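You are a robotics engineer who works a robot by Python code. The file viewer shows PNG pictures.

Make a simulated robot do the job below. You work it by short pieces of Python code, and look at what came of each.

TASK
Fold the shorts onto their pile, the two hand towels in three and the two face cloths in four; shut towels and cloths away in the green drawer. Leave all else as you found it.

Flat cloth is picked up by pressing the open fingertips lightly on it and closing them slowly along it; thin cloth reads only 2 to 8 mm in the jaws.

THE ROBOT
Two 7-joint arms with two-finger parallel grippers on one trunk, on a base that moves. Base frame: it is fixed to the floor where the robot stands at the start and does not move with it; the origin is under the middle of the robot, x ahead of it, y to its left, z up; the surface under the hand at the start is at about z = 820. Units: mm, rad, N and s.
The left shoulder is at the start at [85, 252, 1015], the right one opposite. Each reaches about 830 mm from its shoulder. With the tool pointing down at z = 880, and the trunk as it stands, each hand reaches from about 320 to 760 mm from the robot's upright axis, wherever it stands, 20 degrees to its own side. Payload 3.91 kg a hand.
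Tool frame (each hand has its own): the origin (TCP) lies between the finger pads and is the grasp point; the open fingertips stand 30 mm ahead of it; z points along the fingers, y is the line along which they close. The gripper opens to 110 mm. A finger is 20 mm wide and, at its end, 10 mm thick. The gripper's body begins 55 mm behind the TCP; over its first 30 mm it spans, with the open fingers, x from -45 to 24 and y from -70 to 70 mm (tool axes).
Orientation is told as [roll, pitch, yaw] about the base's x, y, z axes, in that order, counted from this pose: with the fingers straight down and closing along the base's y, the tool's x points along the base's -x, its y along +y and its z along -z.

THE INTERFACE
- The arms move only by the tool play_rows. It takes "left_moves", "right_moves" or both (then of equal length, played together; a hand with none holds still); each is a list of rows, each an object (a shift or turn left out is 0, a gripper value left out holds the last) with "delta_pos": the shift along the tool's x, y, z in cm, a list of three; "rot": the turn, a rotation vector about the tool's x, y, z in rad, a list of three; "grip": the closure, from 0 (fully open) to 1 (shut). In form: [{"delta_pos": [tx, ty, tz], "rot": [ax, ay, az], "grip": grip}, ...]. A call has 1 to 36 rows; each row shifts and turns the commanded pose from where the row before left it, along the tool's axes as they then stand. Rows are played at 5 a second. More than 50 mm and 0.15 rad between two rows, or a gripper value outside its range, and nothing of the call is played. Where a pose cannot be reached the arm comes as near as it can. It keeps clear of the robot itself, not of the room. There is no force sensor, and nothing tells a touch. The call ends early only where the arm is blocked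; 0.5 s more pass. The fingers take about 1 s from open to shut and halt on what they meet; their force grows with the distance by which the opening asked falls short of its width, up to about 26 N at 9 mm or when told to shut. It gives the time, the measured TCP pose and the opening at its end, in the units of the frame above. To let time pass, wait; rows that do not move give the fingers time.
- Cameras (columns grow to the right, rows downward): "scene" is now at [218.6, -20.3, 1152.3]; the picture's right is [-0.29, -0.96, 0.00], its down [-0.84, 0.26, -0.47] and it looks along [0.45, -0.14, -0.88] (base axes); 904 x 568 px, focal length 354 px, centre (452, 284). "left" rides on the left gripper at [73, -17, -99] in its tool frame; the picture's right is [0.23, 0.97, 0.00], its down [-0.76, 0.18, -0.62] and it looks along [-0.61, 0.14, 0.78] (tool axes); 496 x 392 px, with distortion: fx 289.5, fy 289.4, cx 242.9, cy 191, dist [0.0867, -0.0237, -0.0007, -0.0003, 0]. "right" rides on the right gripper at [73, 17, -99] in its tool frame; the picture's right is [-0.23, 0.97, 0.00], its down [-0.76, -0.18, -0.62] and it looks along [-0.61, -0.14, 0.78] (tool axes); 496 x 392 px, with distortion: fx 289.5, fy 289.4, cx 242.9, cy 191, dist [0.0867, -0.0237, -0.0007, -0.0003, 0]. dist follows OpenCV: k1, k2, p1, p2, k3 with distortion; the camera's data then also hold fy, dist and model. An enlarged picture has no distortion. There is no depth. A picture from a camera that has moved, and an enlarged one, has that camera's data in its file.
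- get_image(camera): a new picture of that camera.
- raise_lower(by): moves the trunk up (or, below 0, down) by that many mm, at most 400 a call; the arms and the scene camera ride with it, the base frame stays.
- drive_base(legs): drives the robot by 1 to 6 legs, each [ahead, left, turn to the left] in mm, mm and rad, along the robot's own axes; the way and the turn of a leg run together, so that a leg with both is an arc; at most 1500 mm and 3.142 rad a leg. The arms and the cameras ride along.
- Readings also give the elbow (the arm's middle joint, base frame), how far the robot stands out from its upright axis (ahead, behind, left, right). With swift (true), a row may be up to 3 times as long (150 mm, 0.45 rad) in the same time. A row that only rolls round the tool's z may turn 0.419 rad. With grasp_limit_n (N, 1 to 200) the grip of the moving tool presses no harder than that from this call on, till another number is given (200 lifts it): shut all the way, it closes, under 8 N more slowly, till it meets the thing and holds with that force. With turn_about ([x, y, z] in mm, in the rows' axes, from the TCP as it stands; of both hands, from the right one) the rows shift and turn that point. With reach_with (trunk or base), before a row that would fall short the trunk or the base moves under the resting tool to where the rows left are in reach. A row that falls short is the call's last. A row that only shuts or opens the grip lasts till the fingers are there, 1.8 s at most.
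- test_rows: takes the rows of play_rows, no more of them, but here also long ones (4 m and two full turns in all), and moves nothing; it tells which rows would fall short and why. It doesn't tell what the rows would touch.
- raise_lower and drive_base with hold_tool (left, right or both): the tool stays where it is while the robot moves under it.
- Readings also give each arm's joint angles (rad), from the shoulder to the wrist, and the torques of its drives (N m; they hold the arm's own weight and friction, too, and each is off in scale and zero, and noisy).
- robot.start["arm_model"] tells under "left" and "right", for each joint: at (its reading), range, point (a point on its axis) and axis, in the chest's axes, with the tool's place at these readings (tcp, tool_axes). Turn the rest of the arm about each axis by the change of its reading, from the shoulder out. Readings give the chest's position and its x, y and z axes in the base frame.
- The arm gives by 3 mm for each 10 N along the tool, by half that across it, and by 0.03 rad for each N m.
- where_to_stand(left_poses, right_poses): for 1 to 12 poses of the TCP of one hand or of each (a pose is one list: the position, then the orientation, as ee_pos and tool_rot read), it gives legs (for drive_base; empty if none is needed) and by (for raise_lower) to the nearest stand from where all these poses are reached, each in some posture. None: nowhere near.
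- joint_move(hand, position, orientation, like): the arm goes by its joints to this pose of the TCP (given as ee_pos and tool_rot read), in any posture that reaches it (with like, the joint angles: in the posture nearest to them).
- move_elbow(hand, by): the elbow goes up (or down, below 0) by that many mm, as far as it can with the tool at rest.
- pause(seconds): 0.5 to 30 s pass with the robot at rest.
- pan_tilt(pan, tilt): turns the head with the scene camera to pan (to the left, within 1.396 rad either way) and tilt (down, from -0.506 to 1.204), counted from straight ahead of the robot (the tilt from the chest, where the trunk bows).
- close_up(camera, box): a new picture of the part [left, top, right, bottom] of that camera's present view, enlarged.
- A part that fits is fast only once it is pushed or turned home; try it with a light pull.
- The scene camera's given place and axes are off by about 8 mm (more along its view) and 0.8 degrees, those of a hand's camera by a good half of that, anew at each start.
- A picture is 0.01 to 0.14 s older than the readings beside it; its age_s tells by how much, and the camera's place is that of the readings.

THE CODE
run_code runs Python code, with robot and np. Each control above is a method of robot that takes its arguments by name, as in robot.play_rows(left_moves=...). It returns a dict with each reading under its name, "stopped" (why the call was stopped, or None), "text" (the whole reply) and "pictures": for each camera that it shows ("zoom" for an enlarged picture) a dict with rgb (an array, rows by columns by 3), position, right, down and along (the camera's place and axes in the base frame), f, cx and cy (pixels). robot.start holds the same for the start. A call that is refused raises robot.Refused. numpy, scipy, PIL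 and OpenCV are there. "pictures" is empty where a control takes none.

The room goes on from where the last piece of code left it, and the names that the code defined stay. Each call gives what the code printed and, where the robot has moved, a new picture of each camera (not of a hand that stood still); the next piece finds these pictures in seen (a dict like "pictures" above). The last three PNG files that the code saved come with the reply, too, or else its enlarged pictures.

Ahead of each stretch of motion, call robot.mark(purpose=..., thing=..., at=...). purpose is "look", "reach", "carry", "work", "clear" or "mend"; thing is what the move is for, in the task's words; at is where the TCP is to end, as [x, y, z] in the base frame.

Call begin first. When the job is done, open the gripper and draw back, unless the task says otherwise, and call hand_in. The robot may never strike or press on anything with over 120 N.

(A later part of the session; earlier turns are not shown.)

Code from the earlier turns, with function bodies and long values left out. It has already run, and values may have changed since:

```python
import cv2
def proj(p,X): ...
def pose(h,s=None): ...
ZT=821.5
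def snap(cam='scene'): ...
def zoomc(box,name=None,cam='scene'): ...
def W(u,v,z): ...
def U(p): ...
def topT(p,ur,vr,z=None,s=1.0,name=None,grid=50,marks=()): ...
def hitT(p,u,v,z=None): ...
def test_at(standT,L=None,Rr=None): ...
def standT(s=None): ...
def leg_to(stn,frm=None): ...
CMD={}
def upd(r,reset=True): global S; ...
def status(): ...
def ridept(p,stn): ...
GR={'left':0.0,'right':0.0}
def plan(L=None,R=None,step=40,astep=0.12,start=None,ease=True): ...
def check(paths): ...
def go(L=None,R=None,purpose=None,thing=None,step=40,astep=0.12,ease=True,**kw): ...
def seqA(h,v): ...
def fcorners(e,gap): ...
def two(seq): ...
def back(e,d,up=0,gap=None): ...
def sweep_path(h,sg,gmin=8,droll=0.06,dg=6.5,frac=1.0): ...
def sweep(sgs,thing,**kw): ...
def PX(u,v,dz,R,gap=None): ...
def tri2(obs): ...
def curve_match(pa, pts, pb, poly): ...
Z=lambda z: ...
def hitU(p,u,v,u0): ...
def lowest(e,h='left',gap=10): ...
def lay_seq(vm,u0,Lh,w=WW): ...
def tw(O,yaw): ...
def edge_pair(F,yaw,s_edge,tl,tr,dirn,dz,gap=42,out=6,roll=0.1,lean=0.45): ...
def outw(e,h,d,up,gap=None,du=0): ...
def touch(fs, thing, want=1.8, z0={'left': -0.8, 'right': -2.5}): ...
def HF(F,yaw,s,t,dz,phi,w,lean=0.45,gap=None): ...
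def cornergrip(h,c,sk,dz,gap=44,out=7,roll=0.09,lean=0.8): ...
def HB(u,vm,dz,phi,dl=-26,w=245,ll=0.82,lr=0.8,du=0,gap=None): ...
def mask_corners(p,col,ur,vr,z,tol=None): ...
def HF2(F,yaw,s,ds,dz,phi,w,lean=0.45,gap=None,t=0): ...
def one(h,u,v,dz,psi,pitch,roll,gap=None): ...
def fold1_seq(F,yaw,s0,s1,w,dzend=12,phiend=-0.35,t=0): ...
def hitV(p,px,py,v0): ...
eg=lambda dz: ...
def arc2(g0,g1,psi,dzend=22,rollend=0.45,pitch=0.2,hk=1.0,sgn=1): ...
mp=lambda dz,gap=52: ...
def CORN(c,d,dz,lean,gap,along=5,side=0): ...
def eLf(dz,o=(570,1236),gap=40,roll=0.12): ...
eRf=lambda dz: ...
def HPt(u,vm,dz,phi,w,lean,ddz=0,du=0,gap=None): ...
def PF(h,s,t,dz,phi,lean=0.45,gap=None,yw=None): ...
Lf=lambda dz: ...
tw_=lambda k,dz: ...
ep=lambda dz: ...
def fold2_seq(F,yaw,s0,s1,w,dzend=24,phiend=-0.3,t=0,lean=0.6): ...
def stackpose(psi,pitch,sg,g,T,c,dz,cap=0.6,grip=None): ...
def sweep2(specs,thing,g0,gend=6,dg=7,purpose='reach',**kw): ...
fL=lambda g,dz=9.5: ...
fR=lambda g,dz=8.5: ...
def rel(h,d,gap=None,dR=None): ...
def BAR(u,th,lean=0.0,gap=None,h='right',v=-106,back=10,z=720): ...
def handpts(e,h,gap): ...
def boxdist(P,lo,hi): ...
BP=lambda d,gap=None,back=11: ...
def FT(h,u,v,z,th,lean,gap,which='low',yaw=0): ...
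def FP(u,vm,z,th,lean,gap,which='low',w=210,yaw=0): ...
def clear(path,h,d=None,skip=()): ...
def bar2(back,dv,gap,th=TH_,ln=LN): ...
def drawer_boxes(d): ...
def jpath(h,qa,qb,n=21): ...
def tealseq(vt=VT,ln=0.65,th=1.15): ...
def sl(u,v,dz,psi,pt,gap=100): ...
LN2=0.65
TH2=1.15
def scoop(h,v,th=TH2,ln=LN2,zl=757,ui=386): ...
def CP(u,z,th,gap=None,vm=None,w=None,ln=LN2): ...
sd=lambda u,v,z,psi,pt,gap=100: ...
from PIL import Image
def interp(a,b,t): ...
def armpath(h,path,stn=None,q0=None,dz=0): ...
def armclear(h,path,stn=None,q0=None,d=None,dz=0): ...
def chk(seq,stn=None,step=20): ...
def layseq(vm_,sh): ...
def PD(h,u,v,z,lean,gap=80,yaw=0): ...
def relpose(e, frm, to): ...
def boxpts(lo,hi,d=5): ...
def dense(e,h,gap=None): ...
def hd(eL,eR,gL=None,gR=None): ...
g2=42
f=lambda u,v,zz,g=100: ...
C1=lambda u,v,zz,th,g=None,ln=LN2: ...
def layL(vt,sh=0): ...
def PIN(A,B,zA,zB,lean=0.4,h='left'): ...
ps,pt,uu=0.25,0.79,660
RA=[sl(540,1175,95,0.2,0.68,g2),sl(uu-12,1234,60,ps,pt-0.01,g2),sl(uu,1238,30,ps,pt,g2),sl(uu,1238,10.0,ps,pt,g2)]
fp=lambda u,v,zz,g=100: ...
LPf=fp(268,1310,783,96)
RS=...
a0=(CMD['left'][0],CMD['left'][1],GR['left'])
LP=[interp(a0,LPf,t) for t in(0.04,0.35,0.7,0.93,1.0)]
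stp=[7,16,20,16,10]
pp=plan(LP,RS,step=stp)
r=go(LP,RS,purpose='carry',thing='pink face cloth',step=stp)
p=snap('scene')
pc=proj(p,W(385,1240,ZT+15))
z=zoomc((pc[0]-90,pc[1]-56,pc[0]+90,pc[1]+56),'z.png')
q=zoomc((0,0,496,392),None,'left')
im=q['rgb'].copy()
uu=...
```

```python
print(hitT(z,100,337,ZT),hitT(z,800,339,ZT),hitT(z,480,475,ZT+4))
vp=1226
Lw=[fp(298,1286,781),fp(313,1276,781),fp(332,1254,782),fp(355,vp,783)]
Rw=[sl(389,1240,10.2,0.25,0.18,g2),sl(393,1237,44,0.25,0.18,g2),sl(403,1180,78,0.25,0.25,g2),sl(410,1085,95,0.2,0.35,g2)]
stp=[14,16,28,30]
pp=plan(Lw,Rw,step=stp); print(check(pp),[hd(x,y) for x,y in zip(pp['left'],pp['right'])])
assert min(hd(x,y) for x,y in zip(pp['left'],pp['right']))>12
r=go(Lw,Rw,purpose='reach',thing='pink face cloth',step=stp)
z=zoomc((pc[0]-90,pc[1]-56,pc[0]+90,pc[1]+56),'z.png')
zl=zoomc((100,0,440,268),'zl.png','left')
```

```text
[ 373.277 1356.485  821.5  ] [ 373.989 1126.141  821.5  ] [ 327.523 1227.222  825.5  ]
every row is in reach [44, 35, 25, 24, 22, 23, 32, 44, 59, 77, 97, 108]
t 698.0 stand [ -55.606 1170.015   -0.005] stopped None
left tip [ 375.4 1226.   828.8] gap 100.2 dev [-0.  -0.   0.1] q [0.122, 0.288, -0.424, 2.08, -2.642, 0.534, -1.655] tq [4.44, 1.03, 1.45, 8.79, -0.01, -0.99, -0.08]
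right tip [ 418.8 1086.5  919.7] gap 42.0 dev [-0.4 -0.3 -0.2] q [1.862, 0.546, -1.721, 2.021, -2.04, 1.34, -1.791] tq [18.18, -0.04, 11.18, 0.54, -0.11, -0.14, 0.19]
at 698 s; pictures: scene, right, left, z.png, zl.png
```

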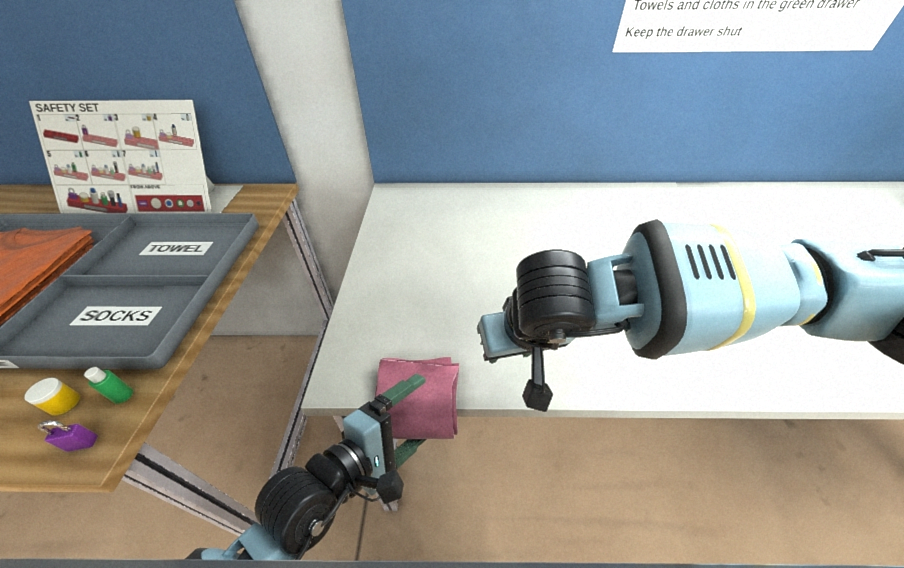

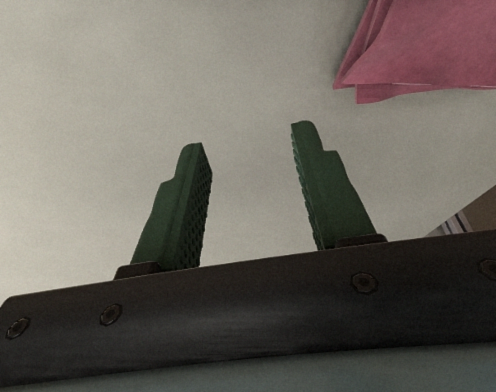

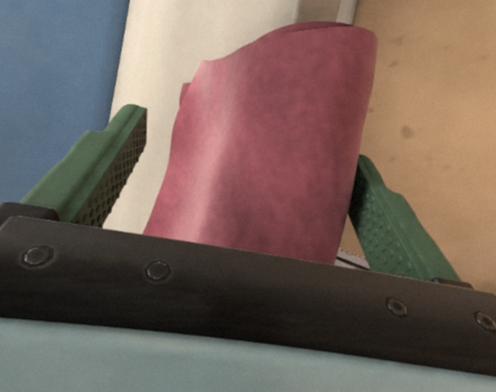

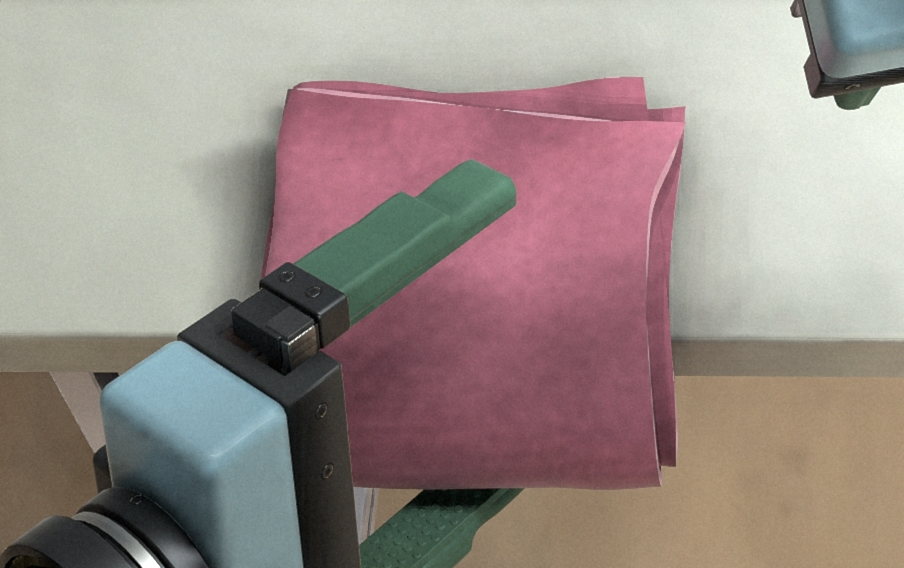

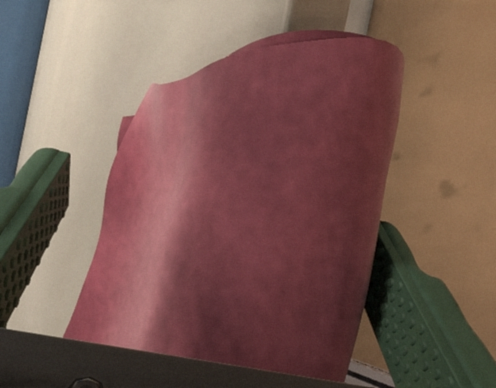

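```python
print(tri2([(z,661,486),(zl,400,46)]))
Lw=[fp(357,vp,770,108),fp(379,vp,768,108),fp(375,vp,776,106),fp(361,vp,787,94),fp(358.5,vp,803,70),fp(358.5,vp,817,44)]
stp=[12,15,9,12,12,10]
pp=plan(Lw,None,step=stp); print(check(pp),clear(pp['left'],'left')['table'])
r=go(Lw,None,purpose='reach',thing='pink face cloth',step=stp)
z=zoomc((pc[0]-90,pc[1]-56,pc[0]+90,pc[1]+56),'z.png')
```

```text
(array([ 333.9, 1171.9,  805.1]), [array([-1.6, -3.8]), array([ 4.9, -2.8])])
every row is in reach 4
t 700.1 stand [ -55.606 1170.015   -0.005] stopped None
left tip [ 367.8 1226.4  837.7] gap 44.4 dev [0.3 0.4 0.6] q [0.099, 0.286, -0.417, 2.124, -2.662, 0.56, -1.644] tq [4.31, 1.13, 0.62, 8.23, 0.1, -1.13, -0.13]
right tip [ 419.3 1086.9  919.5] gap 42.0 dev [ 0.2  0.  -0.4] q [1.862, 0.545, -1.721, 2.018, -2.039, 1.342, -1.792] tq [17.7, -0.19, 12.3, 1.24, -0.2, -0.23, 0.25]
at 700 s; pictures: scene, left, z.png
```

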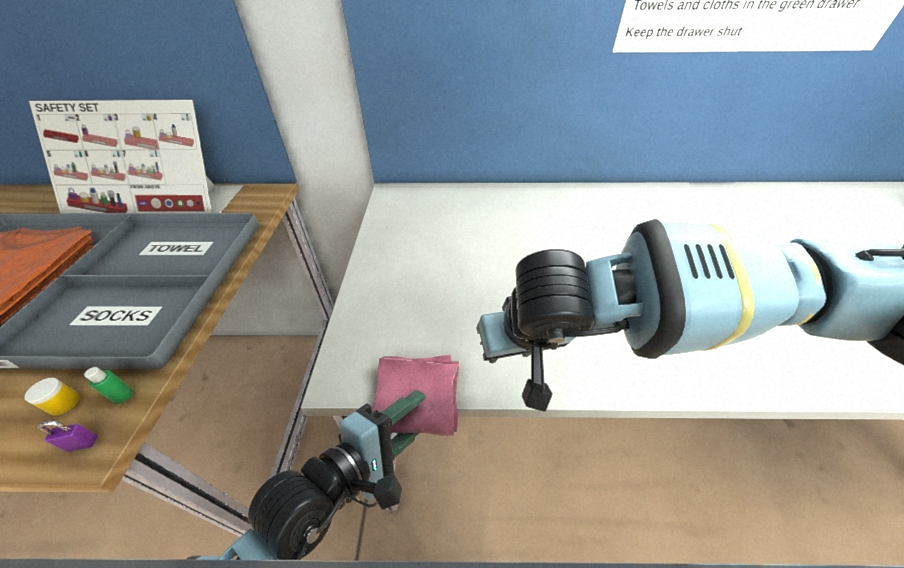

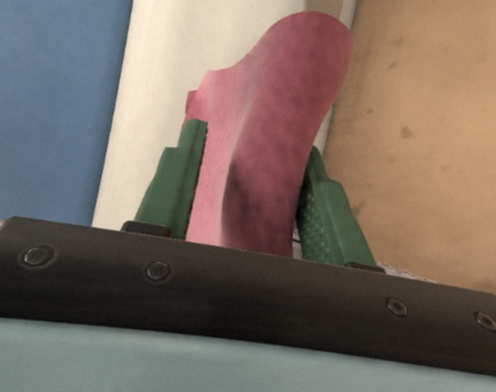

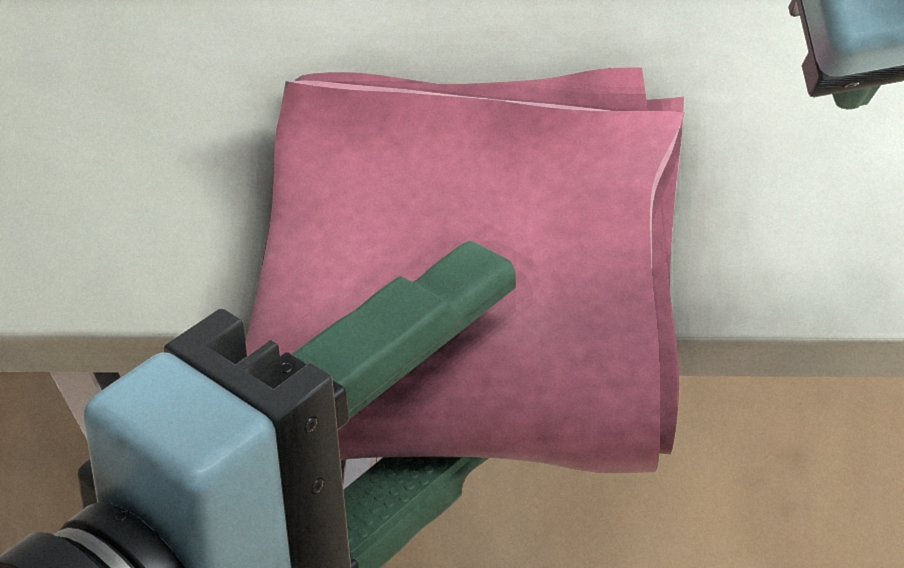

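```python
fy=fp(359.5,vp,820,16); fy=(fy[0],fy[1],1.0)
r=go([fp(359.5,vp,820,26),fy,fy],None,purpose='reach',thing='pink face cloth',step=[5,3,3],grasp_limit_n=200)
z=zoomc((pc[0]-90,pc[1]-56,pc[0]+90,pc[1]+56),'z.png')
zl=zoomc((130,0,390,250),'zl.png','left')
```

```text
t 701.6 stand [ -55.606 1170.015   -0.005] stopped None
left tip [ 363.7 1226.6  828.1] gap 12.3 dev [0.8 0.6 0.6] q [0.075, 0.276, -0.41, 2.101, -2.635, 0.525, -1.698] tq [2.53, 1.36, -0.06, 7.0, 0.02, -0.45, -0.1]
right tip [ 419.2 1086.9  919.4] gap 42.0 dev [ 0.1  0.  -0.5] q [1.861, 0.543, -1.723, 2.016, -2.04, 1.34, -1.792] tq [18.22, 0.05, 11.99, 1.24, -0.23, -0.25, 0.19]
at 702 s; pictures: scene, left, z.png, zl.png
```

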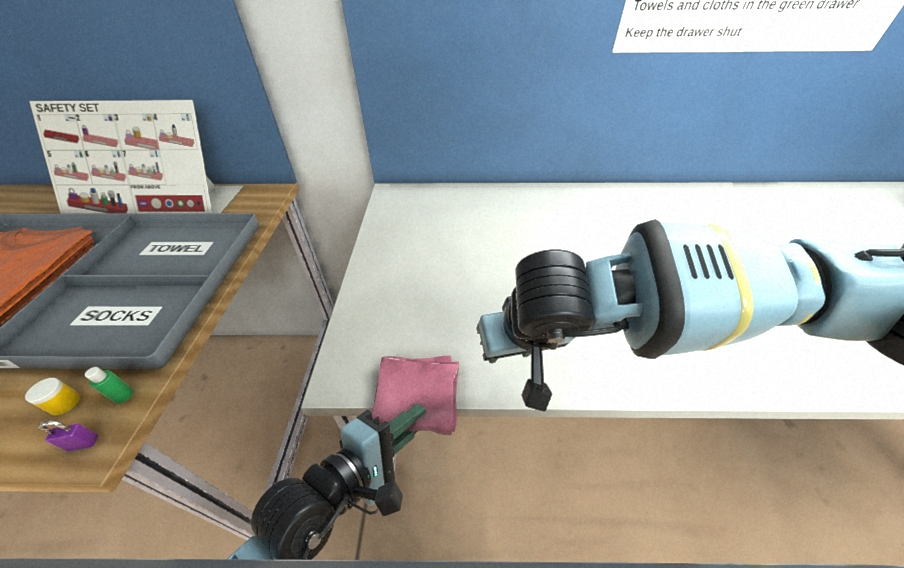

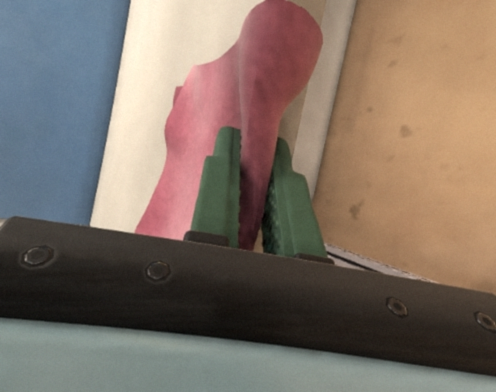

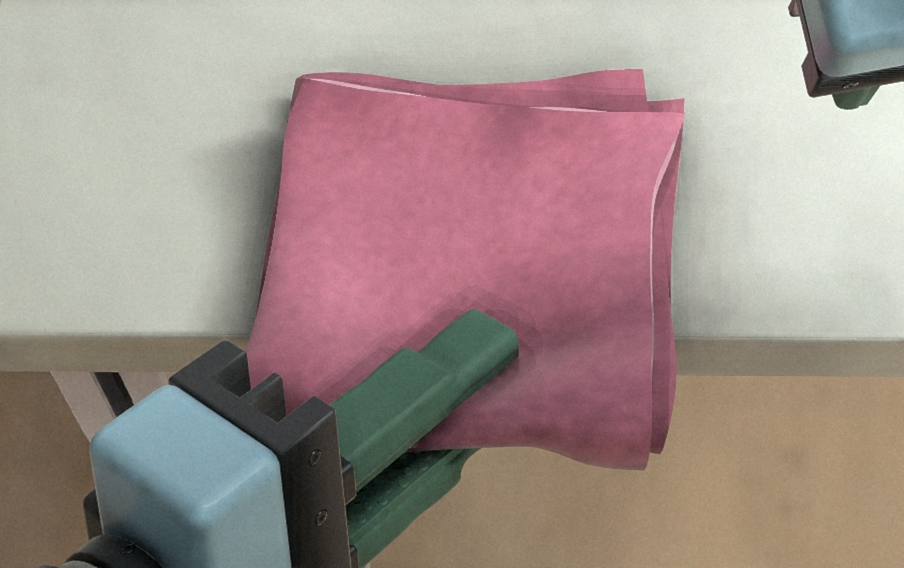

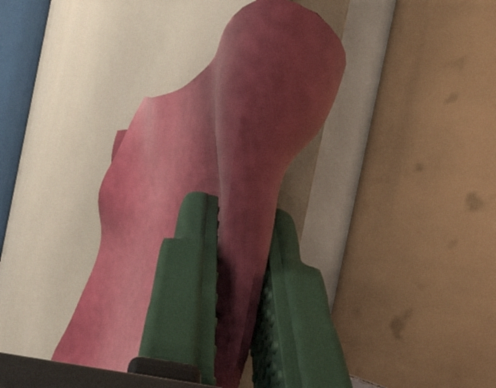

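```python
Lw=[C1(356,vp,852,1.05),C1(340,vp+6,893,.8),C1(328,vp+20,928,.62),C1(324,vp+30,942,.55)]
pp=plan(Lw,None,step=[12,16,18,16]); print(check(pp))
r=go(Lw,None,purpose='carry',thing='pink face cloth',step=[12,16,18,16]); print(U(r['left_elbow']),r['stands out'])
p=snap('scene'); pc=proj(p,W(324,vp+30,900))
z=zoomc((pc[0]-90,pc[1]-56,pc[0]+90,pc[1]+56),'z.png')
```

```text
every row is in reach
t 704.1 stand [ -55.606 1170.015   -0.005] stopped None
left tip [ 324.  1256.2  942.4] gap 11.1 dev [-0.   0.2  0.3] q [0.4, 0.188, -0.229, 2.484, -2.468, 1.693, -1.094] tq [7.63, -0.02, 1.42, 6.27, 0.17, -0.85, -0.01]
right tip [ 419.1 1087.1  919.7] gap 42.0 dev [-0.   0.2 -0.2] q [1.862, 0.543, -1.721, 2.018, -2.039, 1.342, -1.792] tq [18.37, 0.76, 11.99, 1.61, -0.16, -0.22, 0.22]
[  37.198 1479.381  869.1  ] [490.0, 280.0, 370.0, 460.0]
at 705 s; pictures: scene, left, z.png
```

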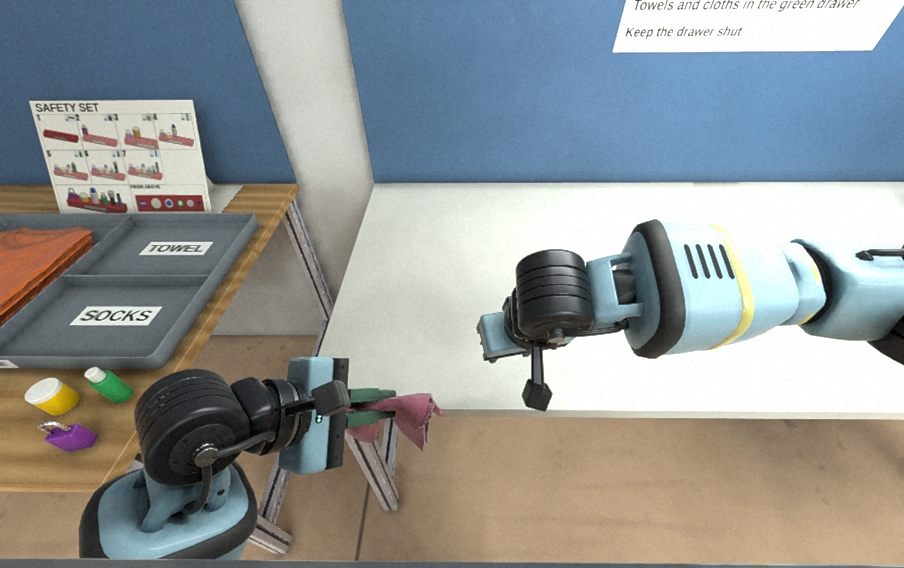

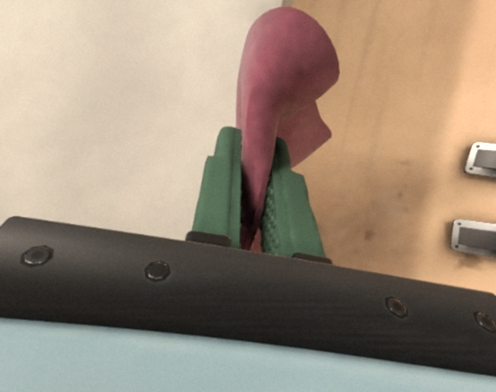

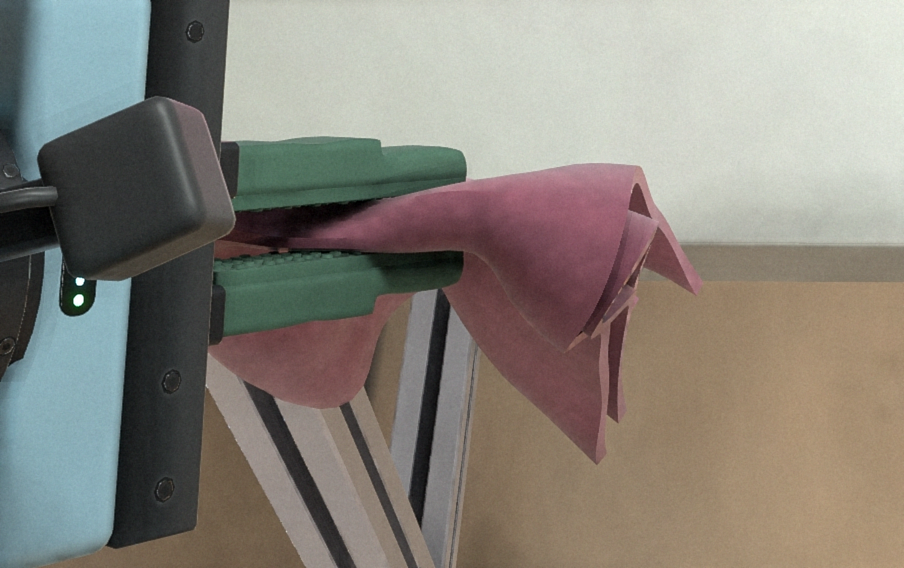

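```python
stn=(-160,-352,0); mid=np.array([-145,430,0])
legs=[leg_to(mid),leg_to(stn,frm=mid)]; print(legs)
robot.mark(purpose='carry',thing='pink face cloth',at=[float(x) for x in ridept(CMD['left'][0],stn)])
r=robot.drive_base(legs=legs); upd(r); status()
p=snap('scene'); topT(p,(60,500),(-450,200),z=695,s=1.4,name='t.png')
pc=proj(p,CMD['left'][0]); z=zoomc((pc[0]-70,pc[1]-46,pc[0]+110,pc[1]+66),'z.png')
```

```text
[[-87.54384594535355, -740.2366102288854, 0.0049999999999999975], [-15.0, -782.0, 0.0]]
t 720.0 stand [-161.858 -372.704    0.003] stopped None
left tip [ 218.1 -281.3  942.1] gap 11.1 dev [0. 0. 0.] q [0.4, 0.19, -0.227, 2.484, -2.468, 1.693, -1.096] tq [7.18, 0.58, 1.05, 6.1, 0.1, -0.85, 0.01]
right tip [ 313.5 -450.8  919.7] gap 42.0 dev [0. 0. 0.] q [1.862, 0.545, -1.721, 2.018, -2.039, 1.342, -1.792] tq [18.41, -0.02, 12.45, 1.17, -0.23, -0.28, 0.19]
at 722 s; pictures: scene, right, left, t.png, z.png
```

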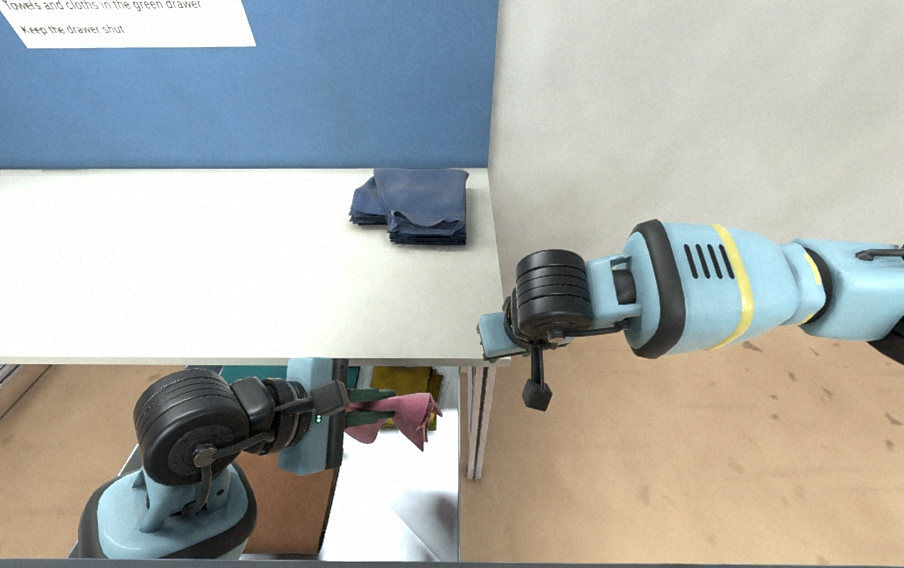

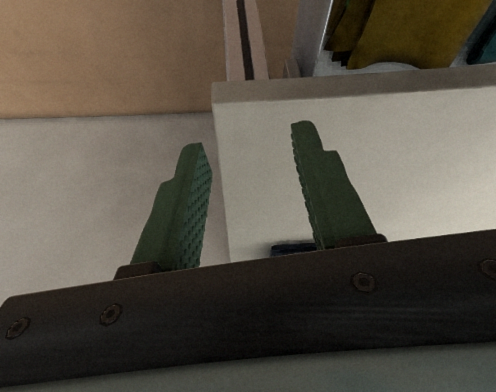

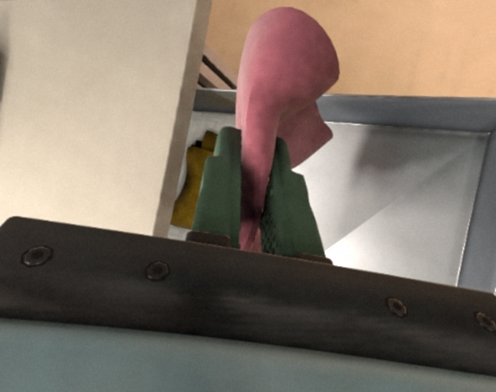

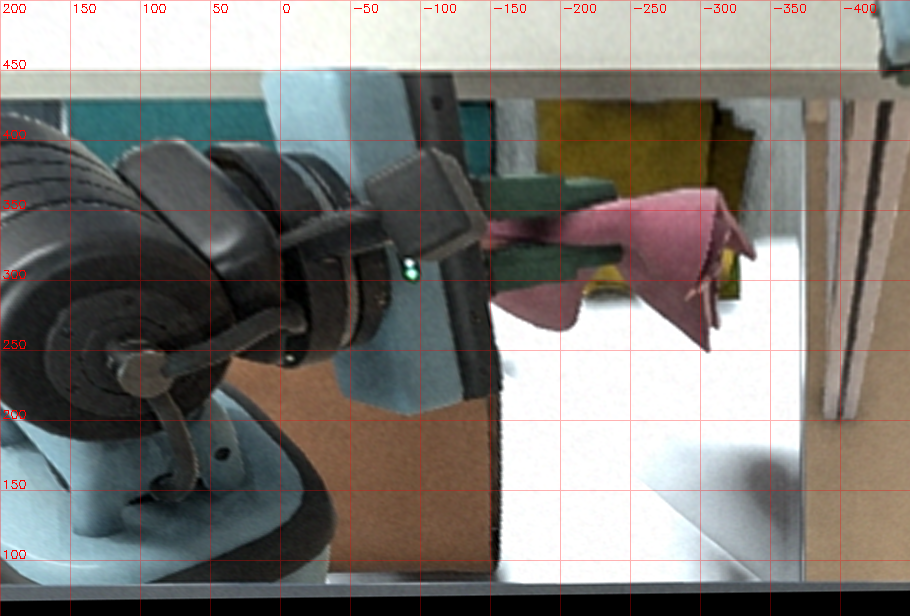

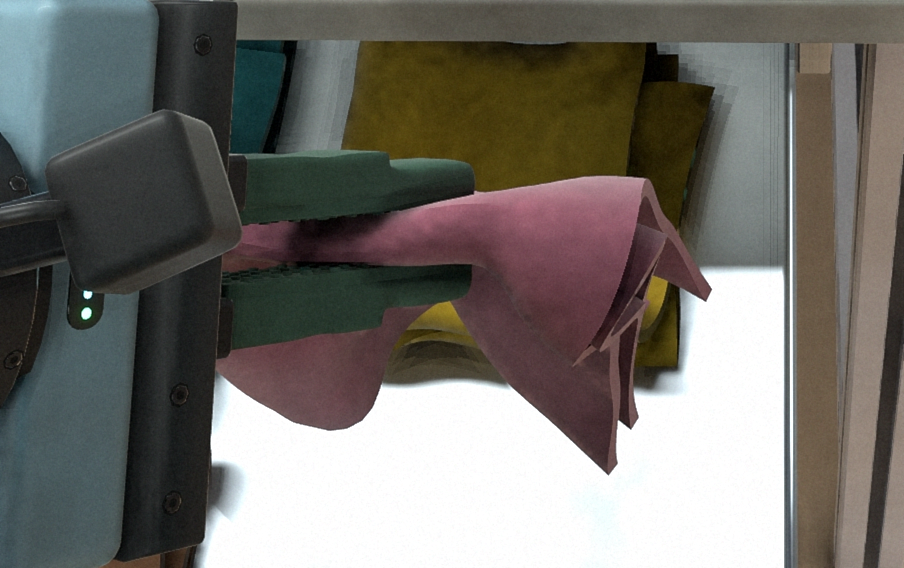

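```python
vt=-270
Lw=[C1(285,vt-3,905,.52),C1(326,vt,862,.5),C1(320,vt,838,.5),C1(285,vt,816,.54),C1(250,vt,790,.56),C1(218,vt,758,.52),C1(194,vt,732,.4)]
stp=[30,22,13,14,15,15,12]
pp=plan(Lw,None,step=stp); print(check(pp),clear(pp['left'],'left'),armclear('left',pp['left']),min(hd(x,(CMD['right'][0],CMD['right'][1],GR['right'])) for x in pp['left']))
r=go(Lw,None,purpose='carry',thing='pink face cloth',step=stp)
p=snap('scene'); pc=proj(p,W(235,-260,705)); z=zoomc((pc[0]-95,pc[1]-60,pc[0]+95,pc[1]+60),'z.png')
```

```text
every row is in reach {'front': 28, 'left': 256, 'right': 89, 'floor': 33, 'table': 40, 'bar': 101, 'legR': 68, 'legL': 147} {'front': 102, 'left': 256, 'right': 256, 'table': 215, 'err': np.float64(0.4)} 106
t 726.3 stand [-161.847 -372.505    0.003] stopped None
left tip [ 194.4 -269.4  731.7] gap 11.1 dev [ 0.5  0.6 -0.2] q [0.096, 0.223, -0.232, 2.037, -2.449, 1.211, -1.456] tq [4.53, 1.64, 0.51, 7.89, 0.42, -0.5, 0.05]
right tip [ 313.7 -450.   919.7] gap 42.0 dev [0.2 0.9 0. ] q [1.861, 0.543, -1.723, 2.016, -2.039, 1.34, -1.792] tq [18.12, -0.15, 11.69, 1.72, -0.29, -0.24, 0.12]
at 726 s; pictures: scene, left, z.png
```

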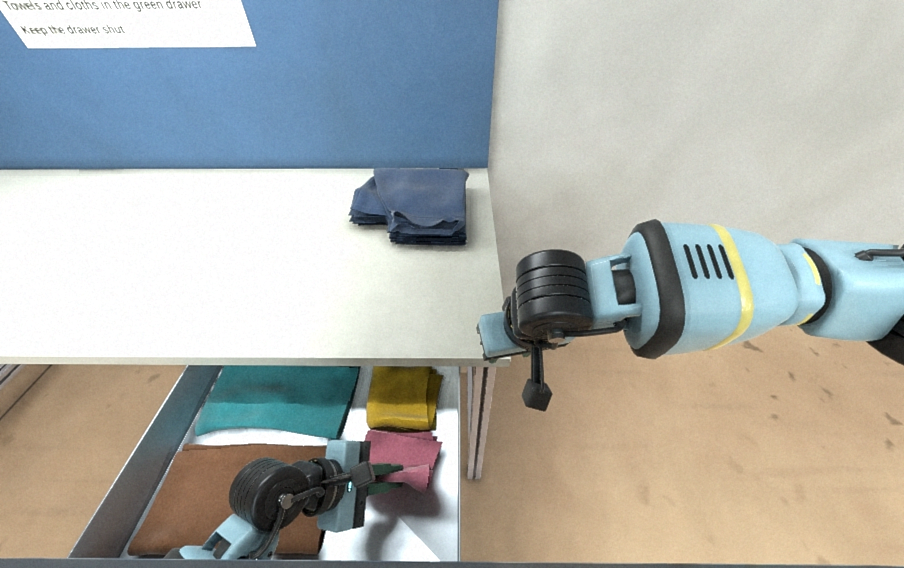

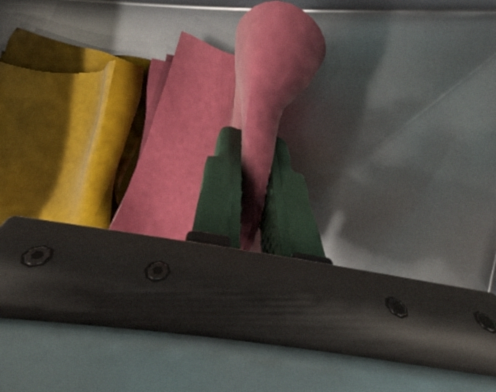

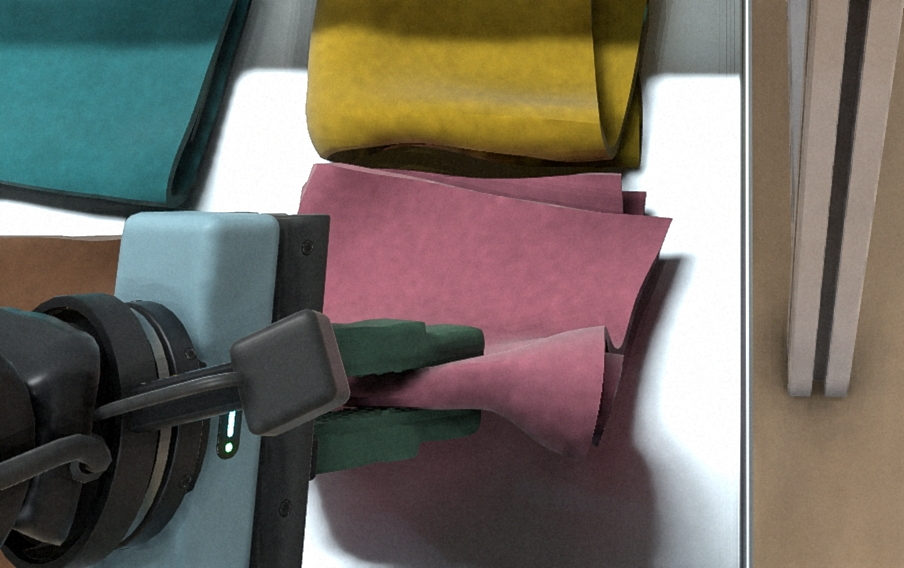

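```python
Lw=[C1(176,vt,717,.26),C1(164,vt,715,.14,40),C1(156,vt+2,724,.05,62),C1(156,vt+14,775,.05,62)]
stp=[10,7,9,16]
pp=plan(Lw,None,step=stp); print(check(pp),clear(pp['left'],'left'),[clear([e],'left')['front'] for e in pp['left']])
assert clear(pp['left'],'left')['front']>=10
r=go(Lw[:1],None,purpose='carry',thing='pink face cloth',step=stp[:1])
r=go(Lw[1:],None,purpose='clear',thing='pink face cloth',step=stp[1:])
p=snap('scene'); pc=proj(p,W(215,-260,705)); z=zoomc((pc[0]-100,pc[1]-63,pc[0]+100,pc[1]+63),'z.png')
```

```text
every row is in reach {'front': 18, 'left': 254, 'right': 89, 'floor': 15, 'table': 128, 'bar': 80, 'legR': 45, 'legL': 144} [26, 21, 19, 19, 18, 18, 18, 19, 25, 32]
t 727.2 stand [-161.847 -372.505    0.003] stopped None
left tip [ 176.  -269.5  717.8] gap 11.1 dev [0.  0.5 0.8] q [0.106, 0.211, -0.225, 2.005, -2.428, 1.312, -1.398] tq [4.55, 1.23, 0.93, 7.37, 0.47, -0.33, 0.07]
right tip [ 313.7 -450.1  919.7] gap 42.0 dev [0.1 0.8 0. ] q [1.861, 0.543, -1.723, 2.016, -2.04, 1.34, -1.792] tq [17.62, -0.47, 12.1, 1.18, -0.21, -0.3, 0.19]
t 729.4 stand [-161.847 -372.505    0.003] stopped None
left tip [ 156.  -255.6  774.9] gap 62.1 dev [-0.   0.4 -0.1] q [0.185, 0.246, -0.187, 2.147, -2.318, 1.641, -1.152] tq [6.37, 1.9, 1.7, 7.01, 0.51, -0.54, -0.14]
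right tip [ 313.8 -450.1  919.6] gap 42.0 dev [ 0.2  0.8 -0.1] q [1.862, 0.545, -1.721, 2.018, -2.039, 1.342, -1.792] tq [17.85, 0.11, 12.02, 1.35, -0.23, -0.23, 0.13]
at 729 s; pictures: scene, left, z.png
```

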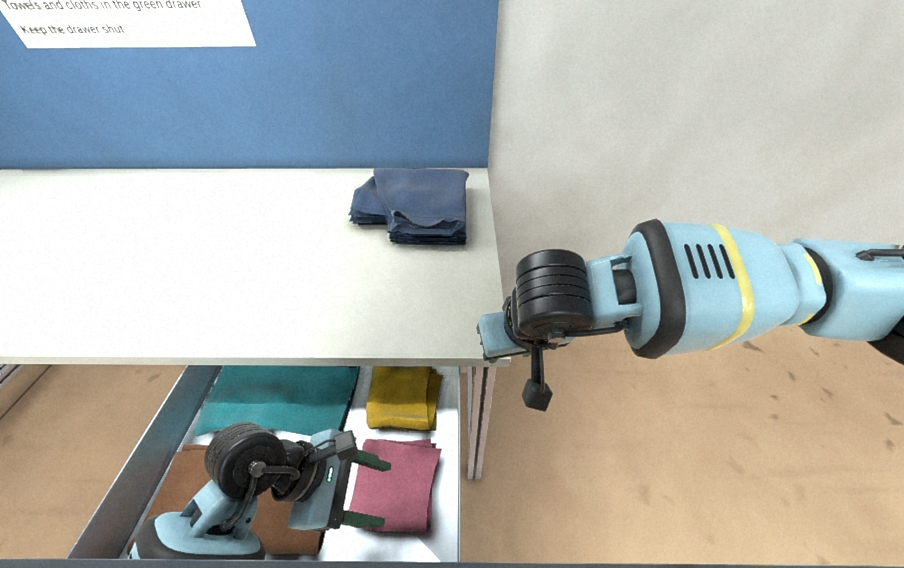

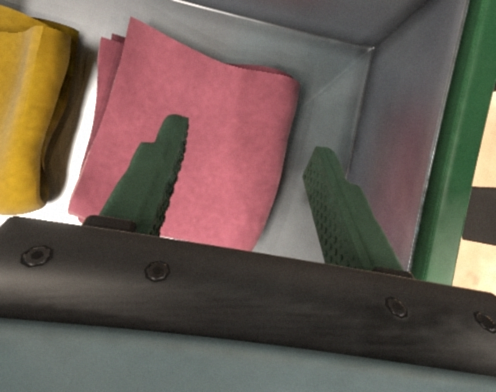

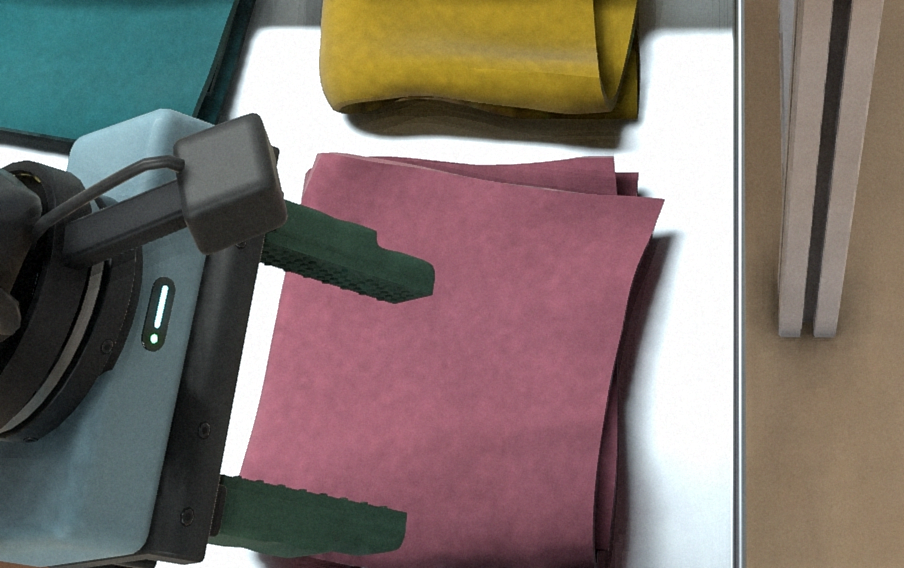

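```python
def BL(d,th,ln,gap=None,back=11,v=None):
    return BAR(332-d,th,ln,gap,h='left',v=(-106+0.011*d) if v is None else v,back=back,z=720.7)
a=standT()
up=[C1(150,-215,830,.15,62,0.55),C1(110,-150,880,.35,56,0.4)]
for stn in(tuple(a),(-230,-372,0),(-290,-360,0)):
  for th0,ln in((0.45,0.3),(0.6,0.2),(0.85,0.3)):
    s0=relpose(up[-1],a,stn)
    seq=[s0,BL(330,th0,ln,50,back=120),BL(330,th0,ln,50,back=55),BL(330,th0,ln,50),BL(165,(th0+0.85)/2,ln,14),BL(0,0.85,ln,14),BL(0,0.85,ln,50,back=90)]
    q0=armpath('left',plan(up,None)['left'])[-1][0]
    pp=plan(seq[1:],None,start={'left':s0[:2]}); o=armpath('left',pp['left'],stn,q0); Q=np.array([x[0] for x in o])
    print(np.round(stn),th0,ln,test_at(stn,[relpose(up[0],a,stn)]+seq)[:120],'| qmin',np.round(Q.min(0),1),'qmax',np.round(Q.max(0),1),'err',round(max(x[1] for x in o),1))
```

```text
[-162. -373.    0.] 0.45 0.3 left hand would fall short: row 2, 3, 4, 5 (row 2: joint 4 at its end (1 is at the shoulder); short by 52.0 mm and 0.14  | qmin [-0.9  0.1  0.1  1.7 -2.6  0.8 -2. ] qmax [ 0.2  0.6  0.5  2.5 -2.   1.5 -1.2] err 100.7
[-162. -373.    0.] 0.6 0.2 left hand would fall short: row 2, 3, 4, 5 (row 2: joint 4 at its end (1 is at the shoulder); short by 52.0 mm and 0.14  | qmin [-1.  -0.2  0.2  1.7 -2.7  0.8 -2.4] qmax [ 0.3  0.6  0.5  2.5 -2.   1.5 -1.2] err 111.8
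[-162. -373.    0.] 0.85 0.3 left hand would fall short: row 2, 3, 4, 5 (row 2: joint 4 at its end (1 is at the shoulder); short by 52.0 mm and 0.14  | qmin [-1.1 -0.1  0.2  1.7 -2.6  0.6 -3. ] qmax [ 0.3  0.6  0.5  2.5 -1.5  1.5 -1.3] err 101.2
[-230 -372    0] 0.45 0.3 left hand would fall short: row 2, 3, 4 (row 2: joint 4 at its end (1 is at the shoulder); short by 52.0 mm and 0.14 rad | qmin [-0.7  0.2 -0.1  1.5 -2.6  0.8 -1.8] qmax [ 0.5  0.6  0.4  2.5 -2.1  1.5 -1.3] err 76.8
[-230 -372    0] 0.6 0.2 left hand would fall short: row 2, 3, 4 (row 2: joint 4 at its end (1 is at the shoulder); short by 52.0 mm and 0.14 rad | qmin [-0.8  0.   0.1  1.5 -2.8  0.8 -1.9] qmax [ 0.4  0.6  0.4  2.5 -2.2  1.5 -1.3] err 90.1
[-230 -372    0] 0.85 0.3 left hand would fall short: row 2, 3, 4 (row 2: joint 4 at its end (1 is at the shoulder); short by 52.0 mm and 0.14 rad | qmin [-0.9  0.   0.1  1.5 -2.6  0.5 -2.5] qmax [ 0.5  0.5  0.4  2.5 -1.9  1.4 -1.3] err 81.9
[-290 -360    0] 0.45 0.3 left hand would fall short: row 2, 3 (row 2: joint 4 at its end (1 is at the shoulder); short by 52.0 mm and 0.14 rad; a | qmin [-0.4  0.2 -0.2  1.3 -2.6  0.7 -1.8] qmax [ 0.7  0.6  0.3  2.5 -2.2  1.5 -1.2] err 63.2
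[-290 -360    0] 0.6 0.2 left hand would fall short: row 2, 3, 4 (row 2: joint 4 at its end (1 is at the shoulder); short by 52.0 mm and 0.14 rad | qmin [-0.5  0.1 -0.1  1.3 -2.8  0.7 -1.7] qmax [ 0.6  0.5  0.2  2.5 -2.3  1.5 -1.3] err 72.7
[-290 -360    0] 0.85 0.3 left hand would fall short: row 2, 3, 4 (row 2: joint 4 at its end (1 is at the shoulder); short by 52.0 mm and 0.14 rad | qmin [-0.7  0.1  0.   1.3 -2.6  0.6 -2.1] qmax [ 0.6  0.5  0.3  2.5 -2.2  1.4 -1.3] err 74.8
at 729 s; pictures: scene
```

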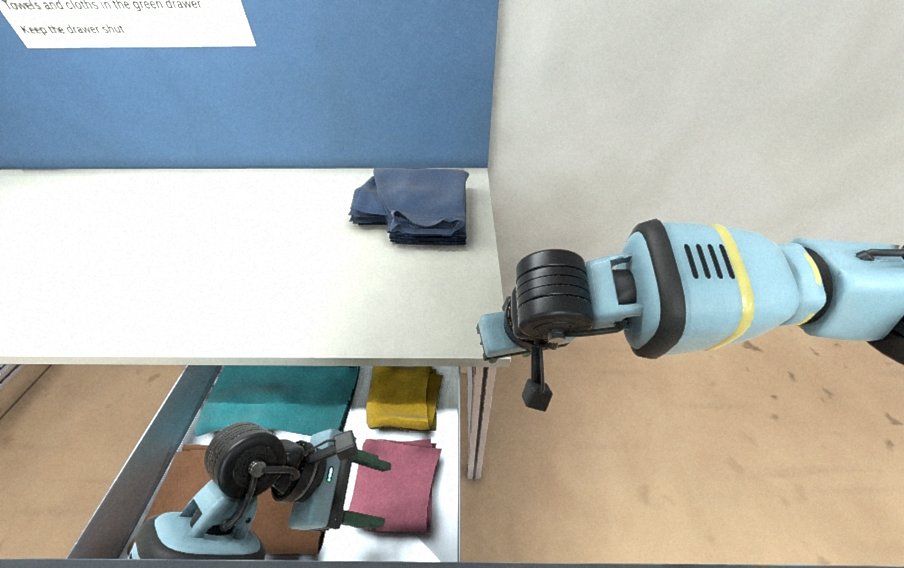

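```python
up=[C1(168,-215,812,.25,56,0.55),C1(178,-160,822,.5,50,0.45)]
print(check(plan(up,None)),clear(plan(up,None)['left'],'left'),handpts(up[-1],'left',50)[:,2].min())
q0=armpath('left',plan(up,None)['left'])[-1][0]; print(np.round(q0,2))
for stn in((-300,-330,0),(-330,-330,0),(-330,-280,0),(-355,-320,0)):
  for th0,ln in((0.55,0.45),(0.7,0.35)):
    s0=relpose(up[-1],a,stn)
    seq=[s0,BL(330,th0,ln,50,back=85),BL(330,th0,ln,50,back=50),BL(330,th0,ln,50),BL(165,(th0+0.85)/2,ln,14),BL(0,0.85,ln,14),BL(0,0.85,ln,50,back=90)]
    pp=plan(seq[1:],None,start={'left':s0[:2]}); o=armpath('left',pp['left'],stn,q0); Q=np.array([x[0] for x in o])
    print(np.round(stn),th0,ln,np.round(U(s0[0])),test_at(stn,[relpose(up[0],a,stn)]+seq)[:100],'| q4',np.round(Q[:,3].min(),2),np.round(Q[:,3].max(),2),'q5',np.round(Q[:,4].min(),2),'err',round(max(x[1] for x in o),1))
```

```text
every row is in reach {'front': 41, 'left': 240, 'right': 112, 'floor': 86, 'table': 144, 'bar': 120, 'legR': 94, 'legL': 133} 801.4029244712594
[-0.02  0.4   0.01  2.41 -2.44  1.38 -1.34]
[-300 -330    0] 0.55 0.45 [  28. -105.  846.] every row is in reach | q4 1.13 2.43 q5 -2.45 err 0.4
[-300 -330    0] 0.7 0.35 [  28. -105.  846.] every row is in reach | q4 1.19 2.45 q5 -2.61 err 0.3
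[-330 -330    0] 0.55 0.45 [  -2. -105.  846.] every row is in reach | q4 0.95 2.41 q5 -2.45 err 0.2
[-330 -330    0] 0.7 0.35 [  -2. -105.  846.] every row is in reach | q4 1.02 2.43 q5 -2.62 err 0.4
[-330 -280    0] 0.55 0.45 [ -2. -55. 846.] every row is in reach | q4 0.97 2.41 q5 -2.61 err 0.4
[-330 -280    0] 0.7 0.35 [ -2. -55. 846.] every row is in reach | q4 1.03 2.44 q5 -2.8 err 0.2
[-355 -320    0] 0.55 0.45 [-27. -95. 846.] every row is in reach | q4 0.77 2.38 q5 -2.48 err 0.3
[-355 -320    0] 0.7 0.35 [-27. -95. 846.] every row is in reach | q4 0.86 2.41 q5 -2.65 err 0.3
at 729 s; pictures: scene
```

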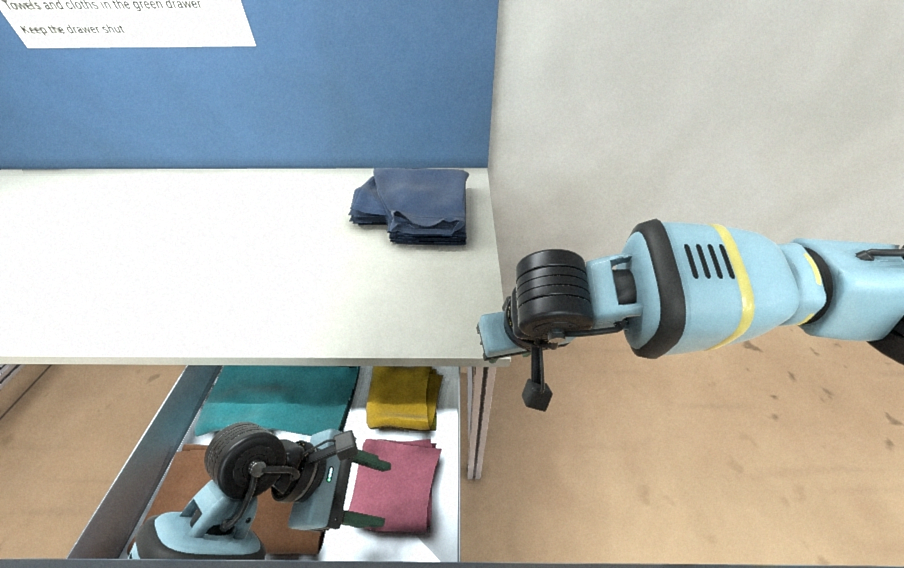

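```python
up=[C1(168,-215,815,.25,56,0.55),C1(182,-160,834,.5,50,0.45)]
r=go(up,None,purpose='clear',thing='pink face cloth',step=[30,30])
print(handpts(pose('left'),'left',50)[:,2].min(),U(r['left_elbow']))
p=snap('scene'); z=zoomc((190,360,510,561),'z.png')
topT(z,(90,440),(-380,-100),z=700,s=2.4,name='t.png',grid=20)
```

```text
t 731.5 stand [-161.847 -372.505    0.003] stopped None
left tip [ 181.8 -159.3  834.4] gap 50.1 dev [-0.1  0.6  0.5] q [0.009, 0.393, 0.019, 2.431, -2.435, 1.438, -1.33] tq [3.81, 3.7, 2.07, 6.97, 0.12, -0.62, -0.03]
right tip [ 313.7 -450.   919.7] gap 42.0 dev [0.2 0.9 0. ] q [1.862, 0.543, -1.721, 2.018, -2.039, 1.342, -1.792] tq [18.53, -0.26, 11.81, 1.17, -0.21, -0.2, 0.21]
813.8859944853252 [-189.557   13.1    896.1  ]
at 732 s; pictures: scene, left, z.png, t.png
```

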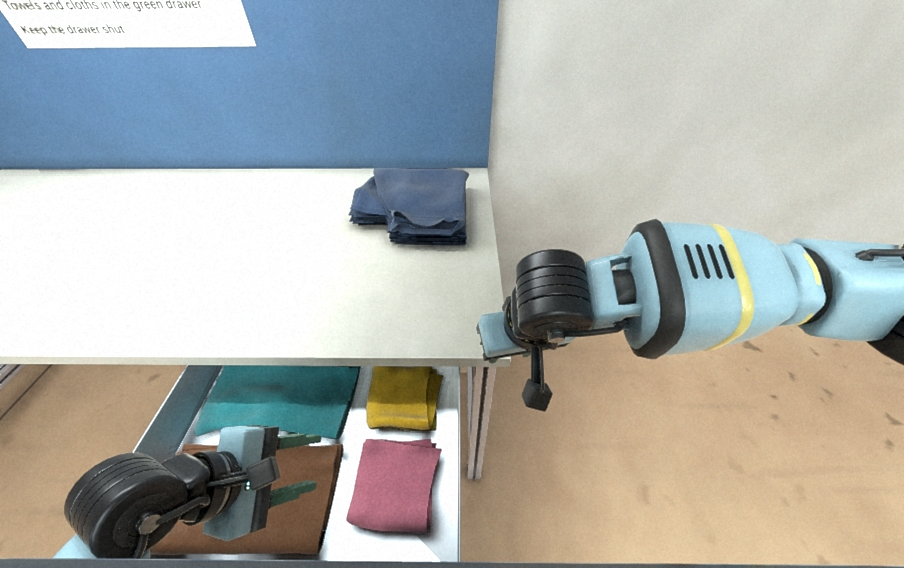

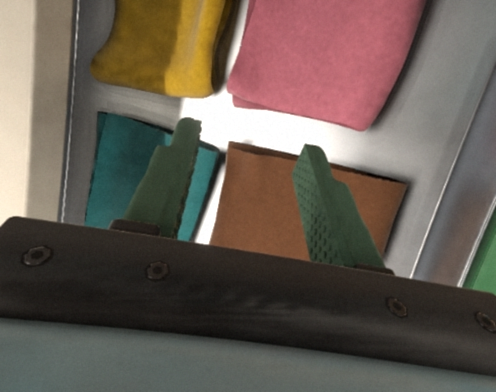

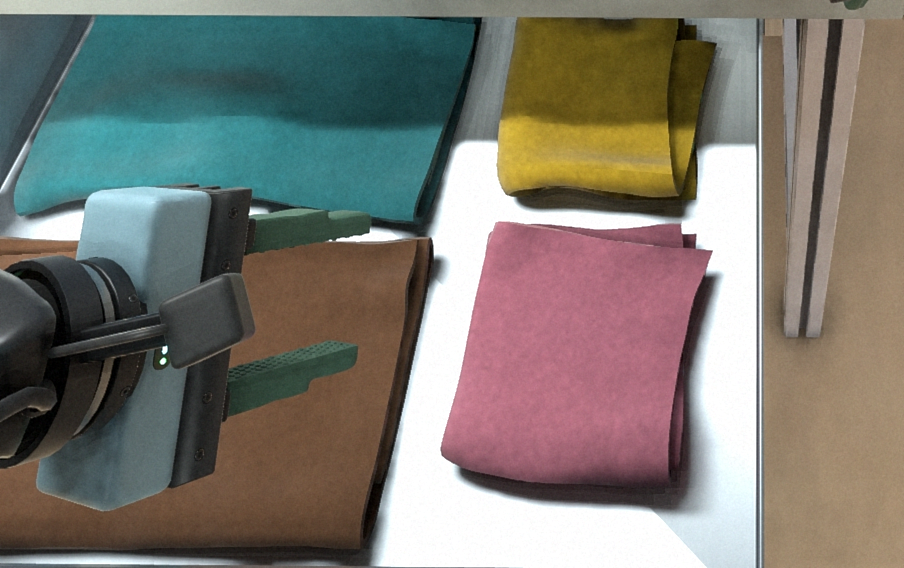

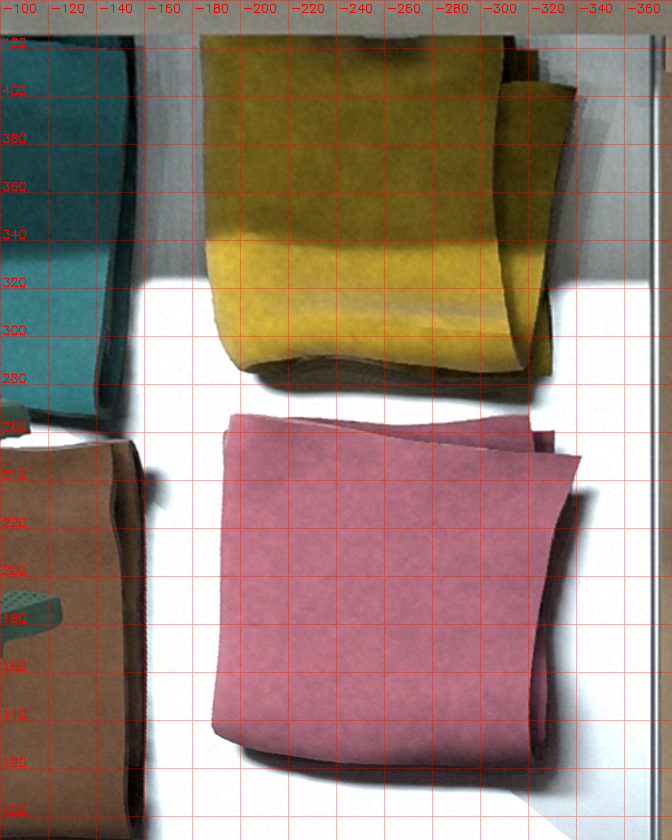

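```python
z=zoomc((250,435,440,560),'z.png')
z2=zoomc((260,360,400,448),'z2.png')
z3=zoomc((325,150,495,257),'z3.png')
```

```text
at 732 s; pictures: z.png, z2.png, z3.png
```

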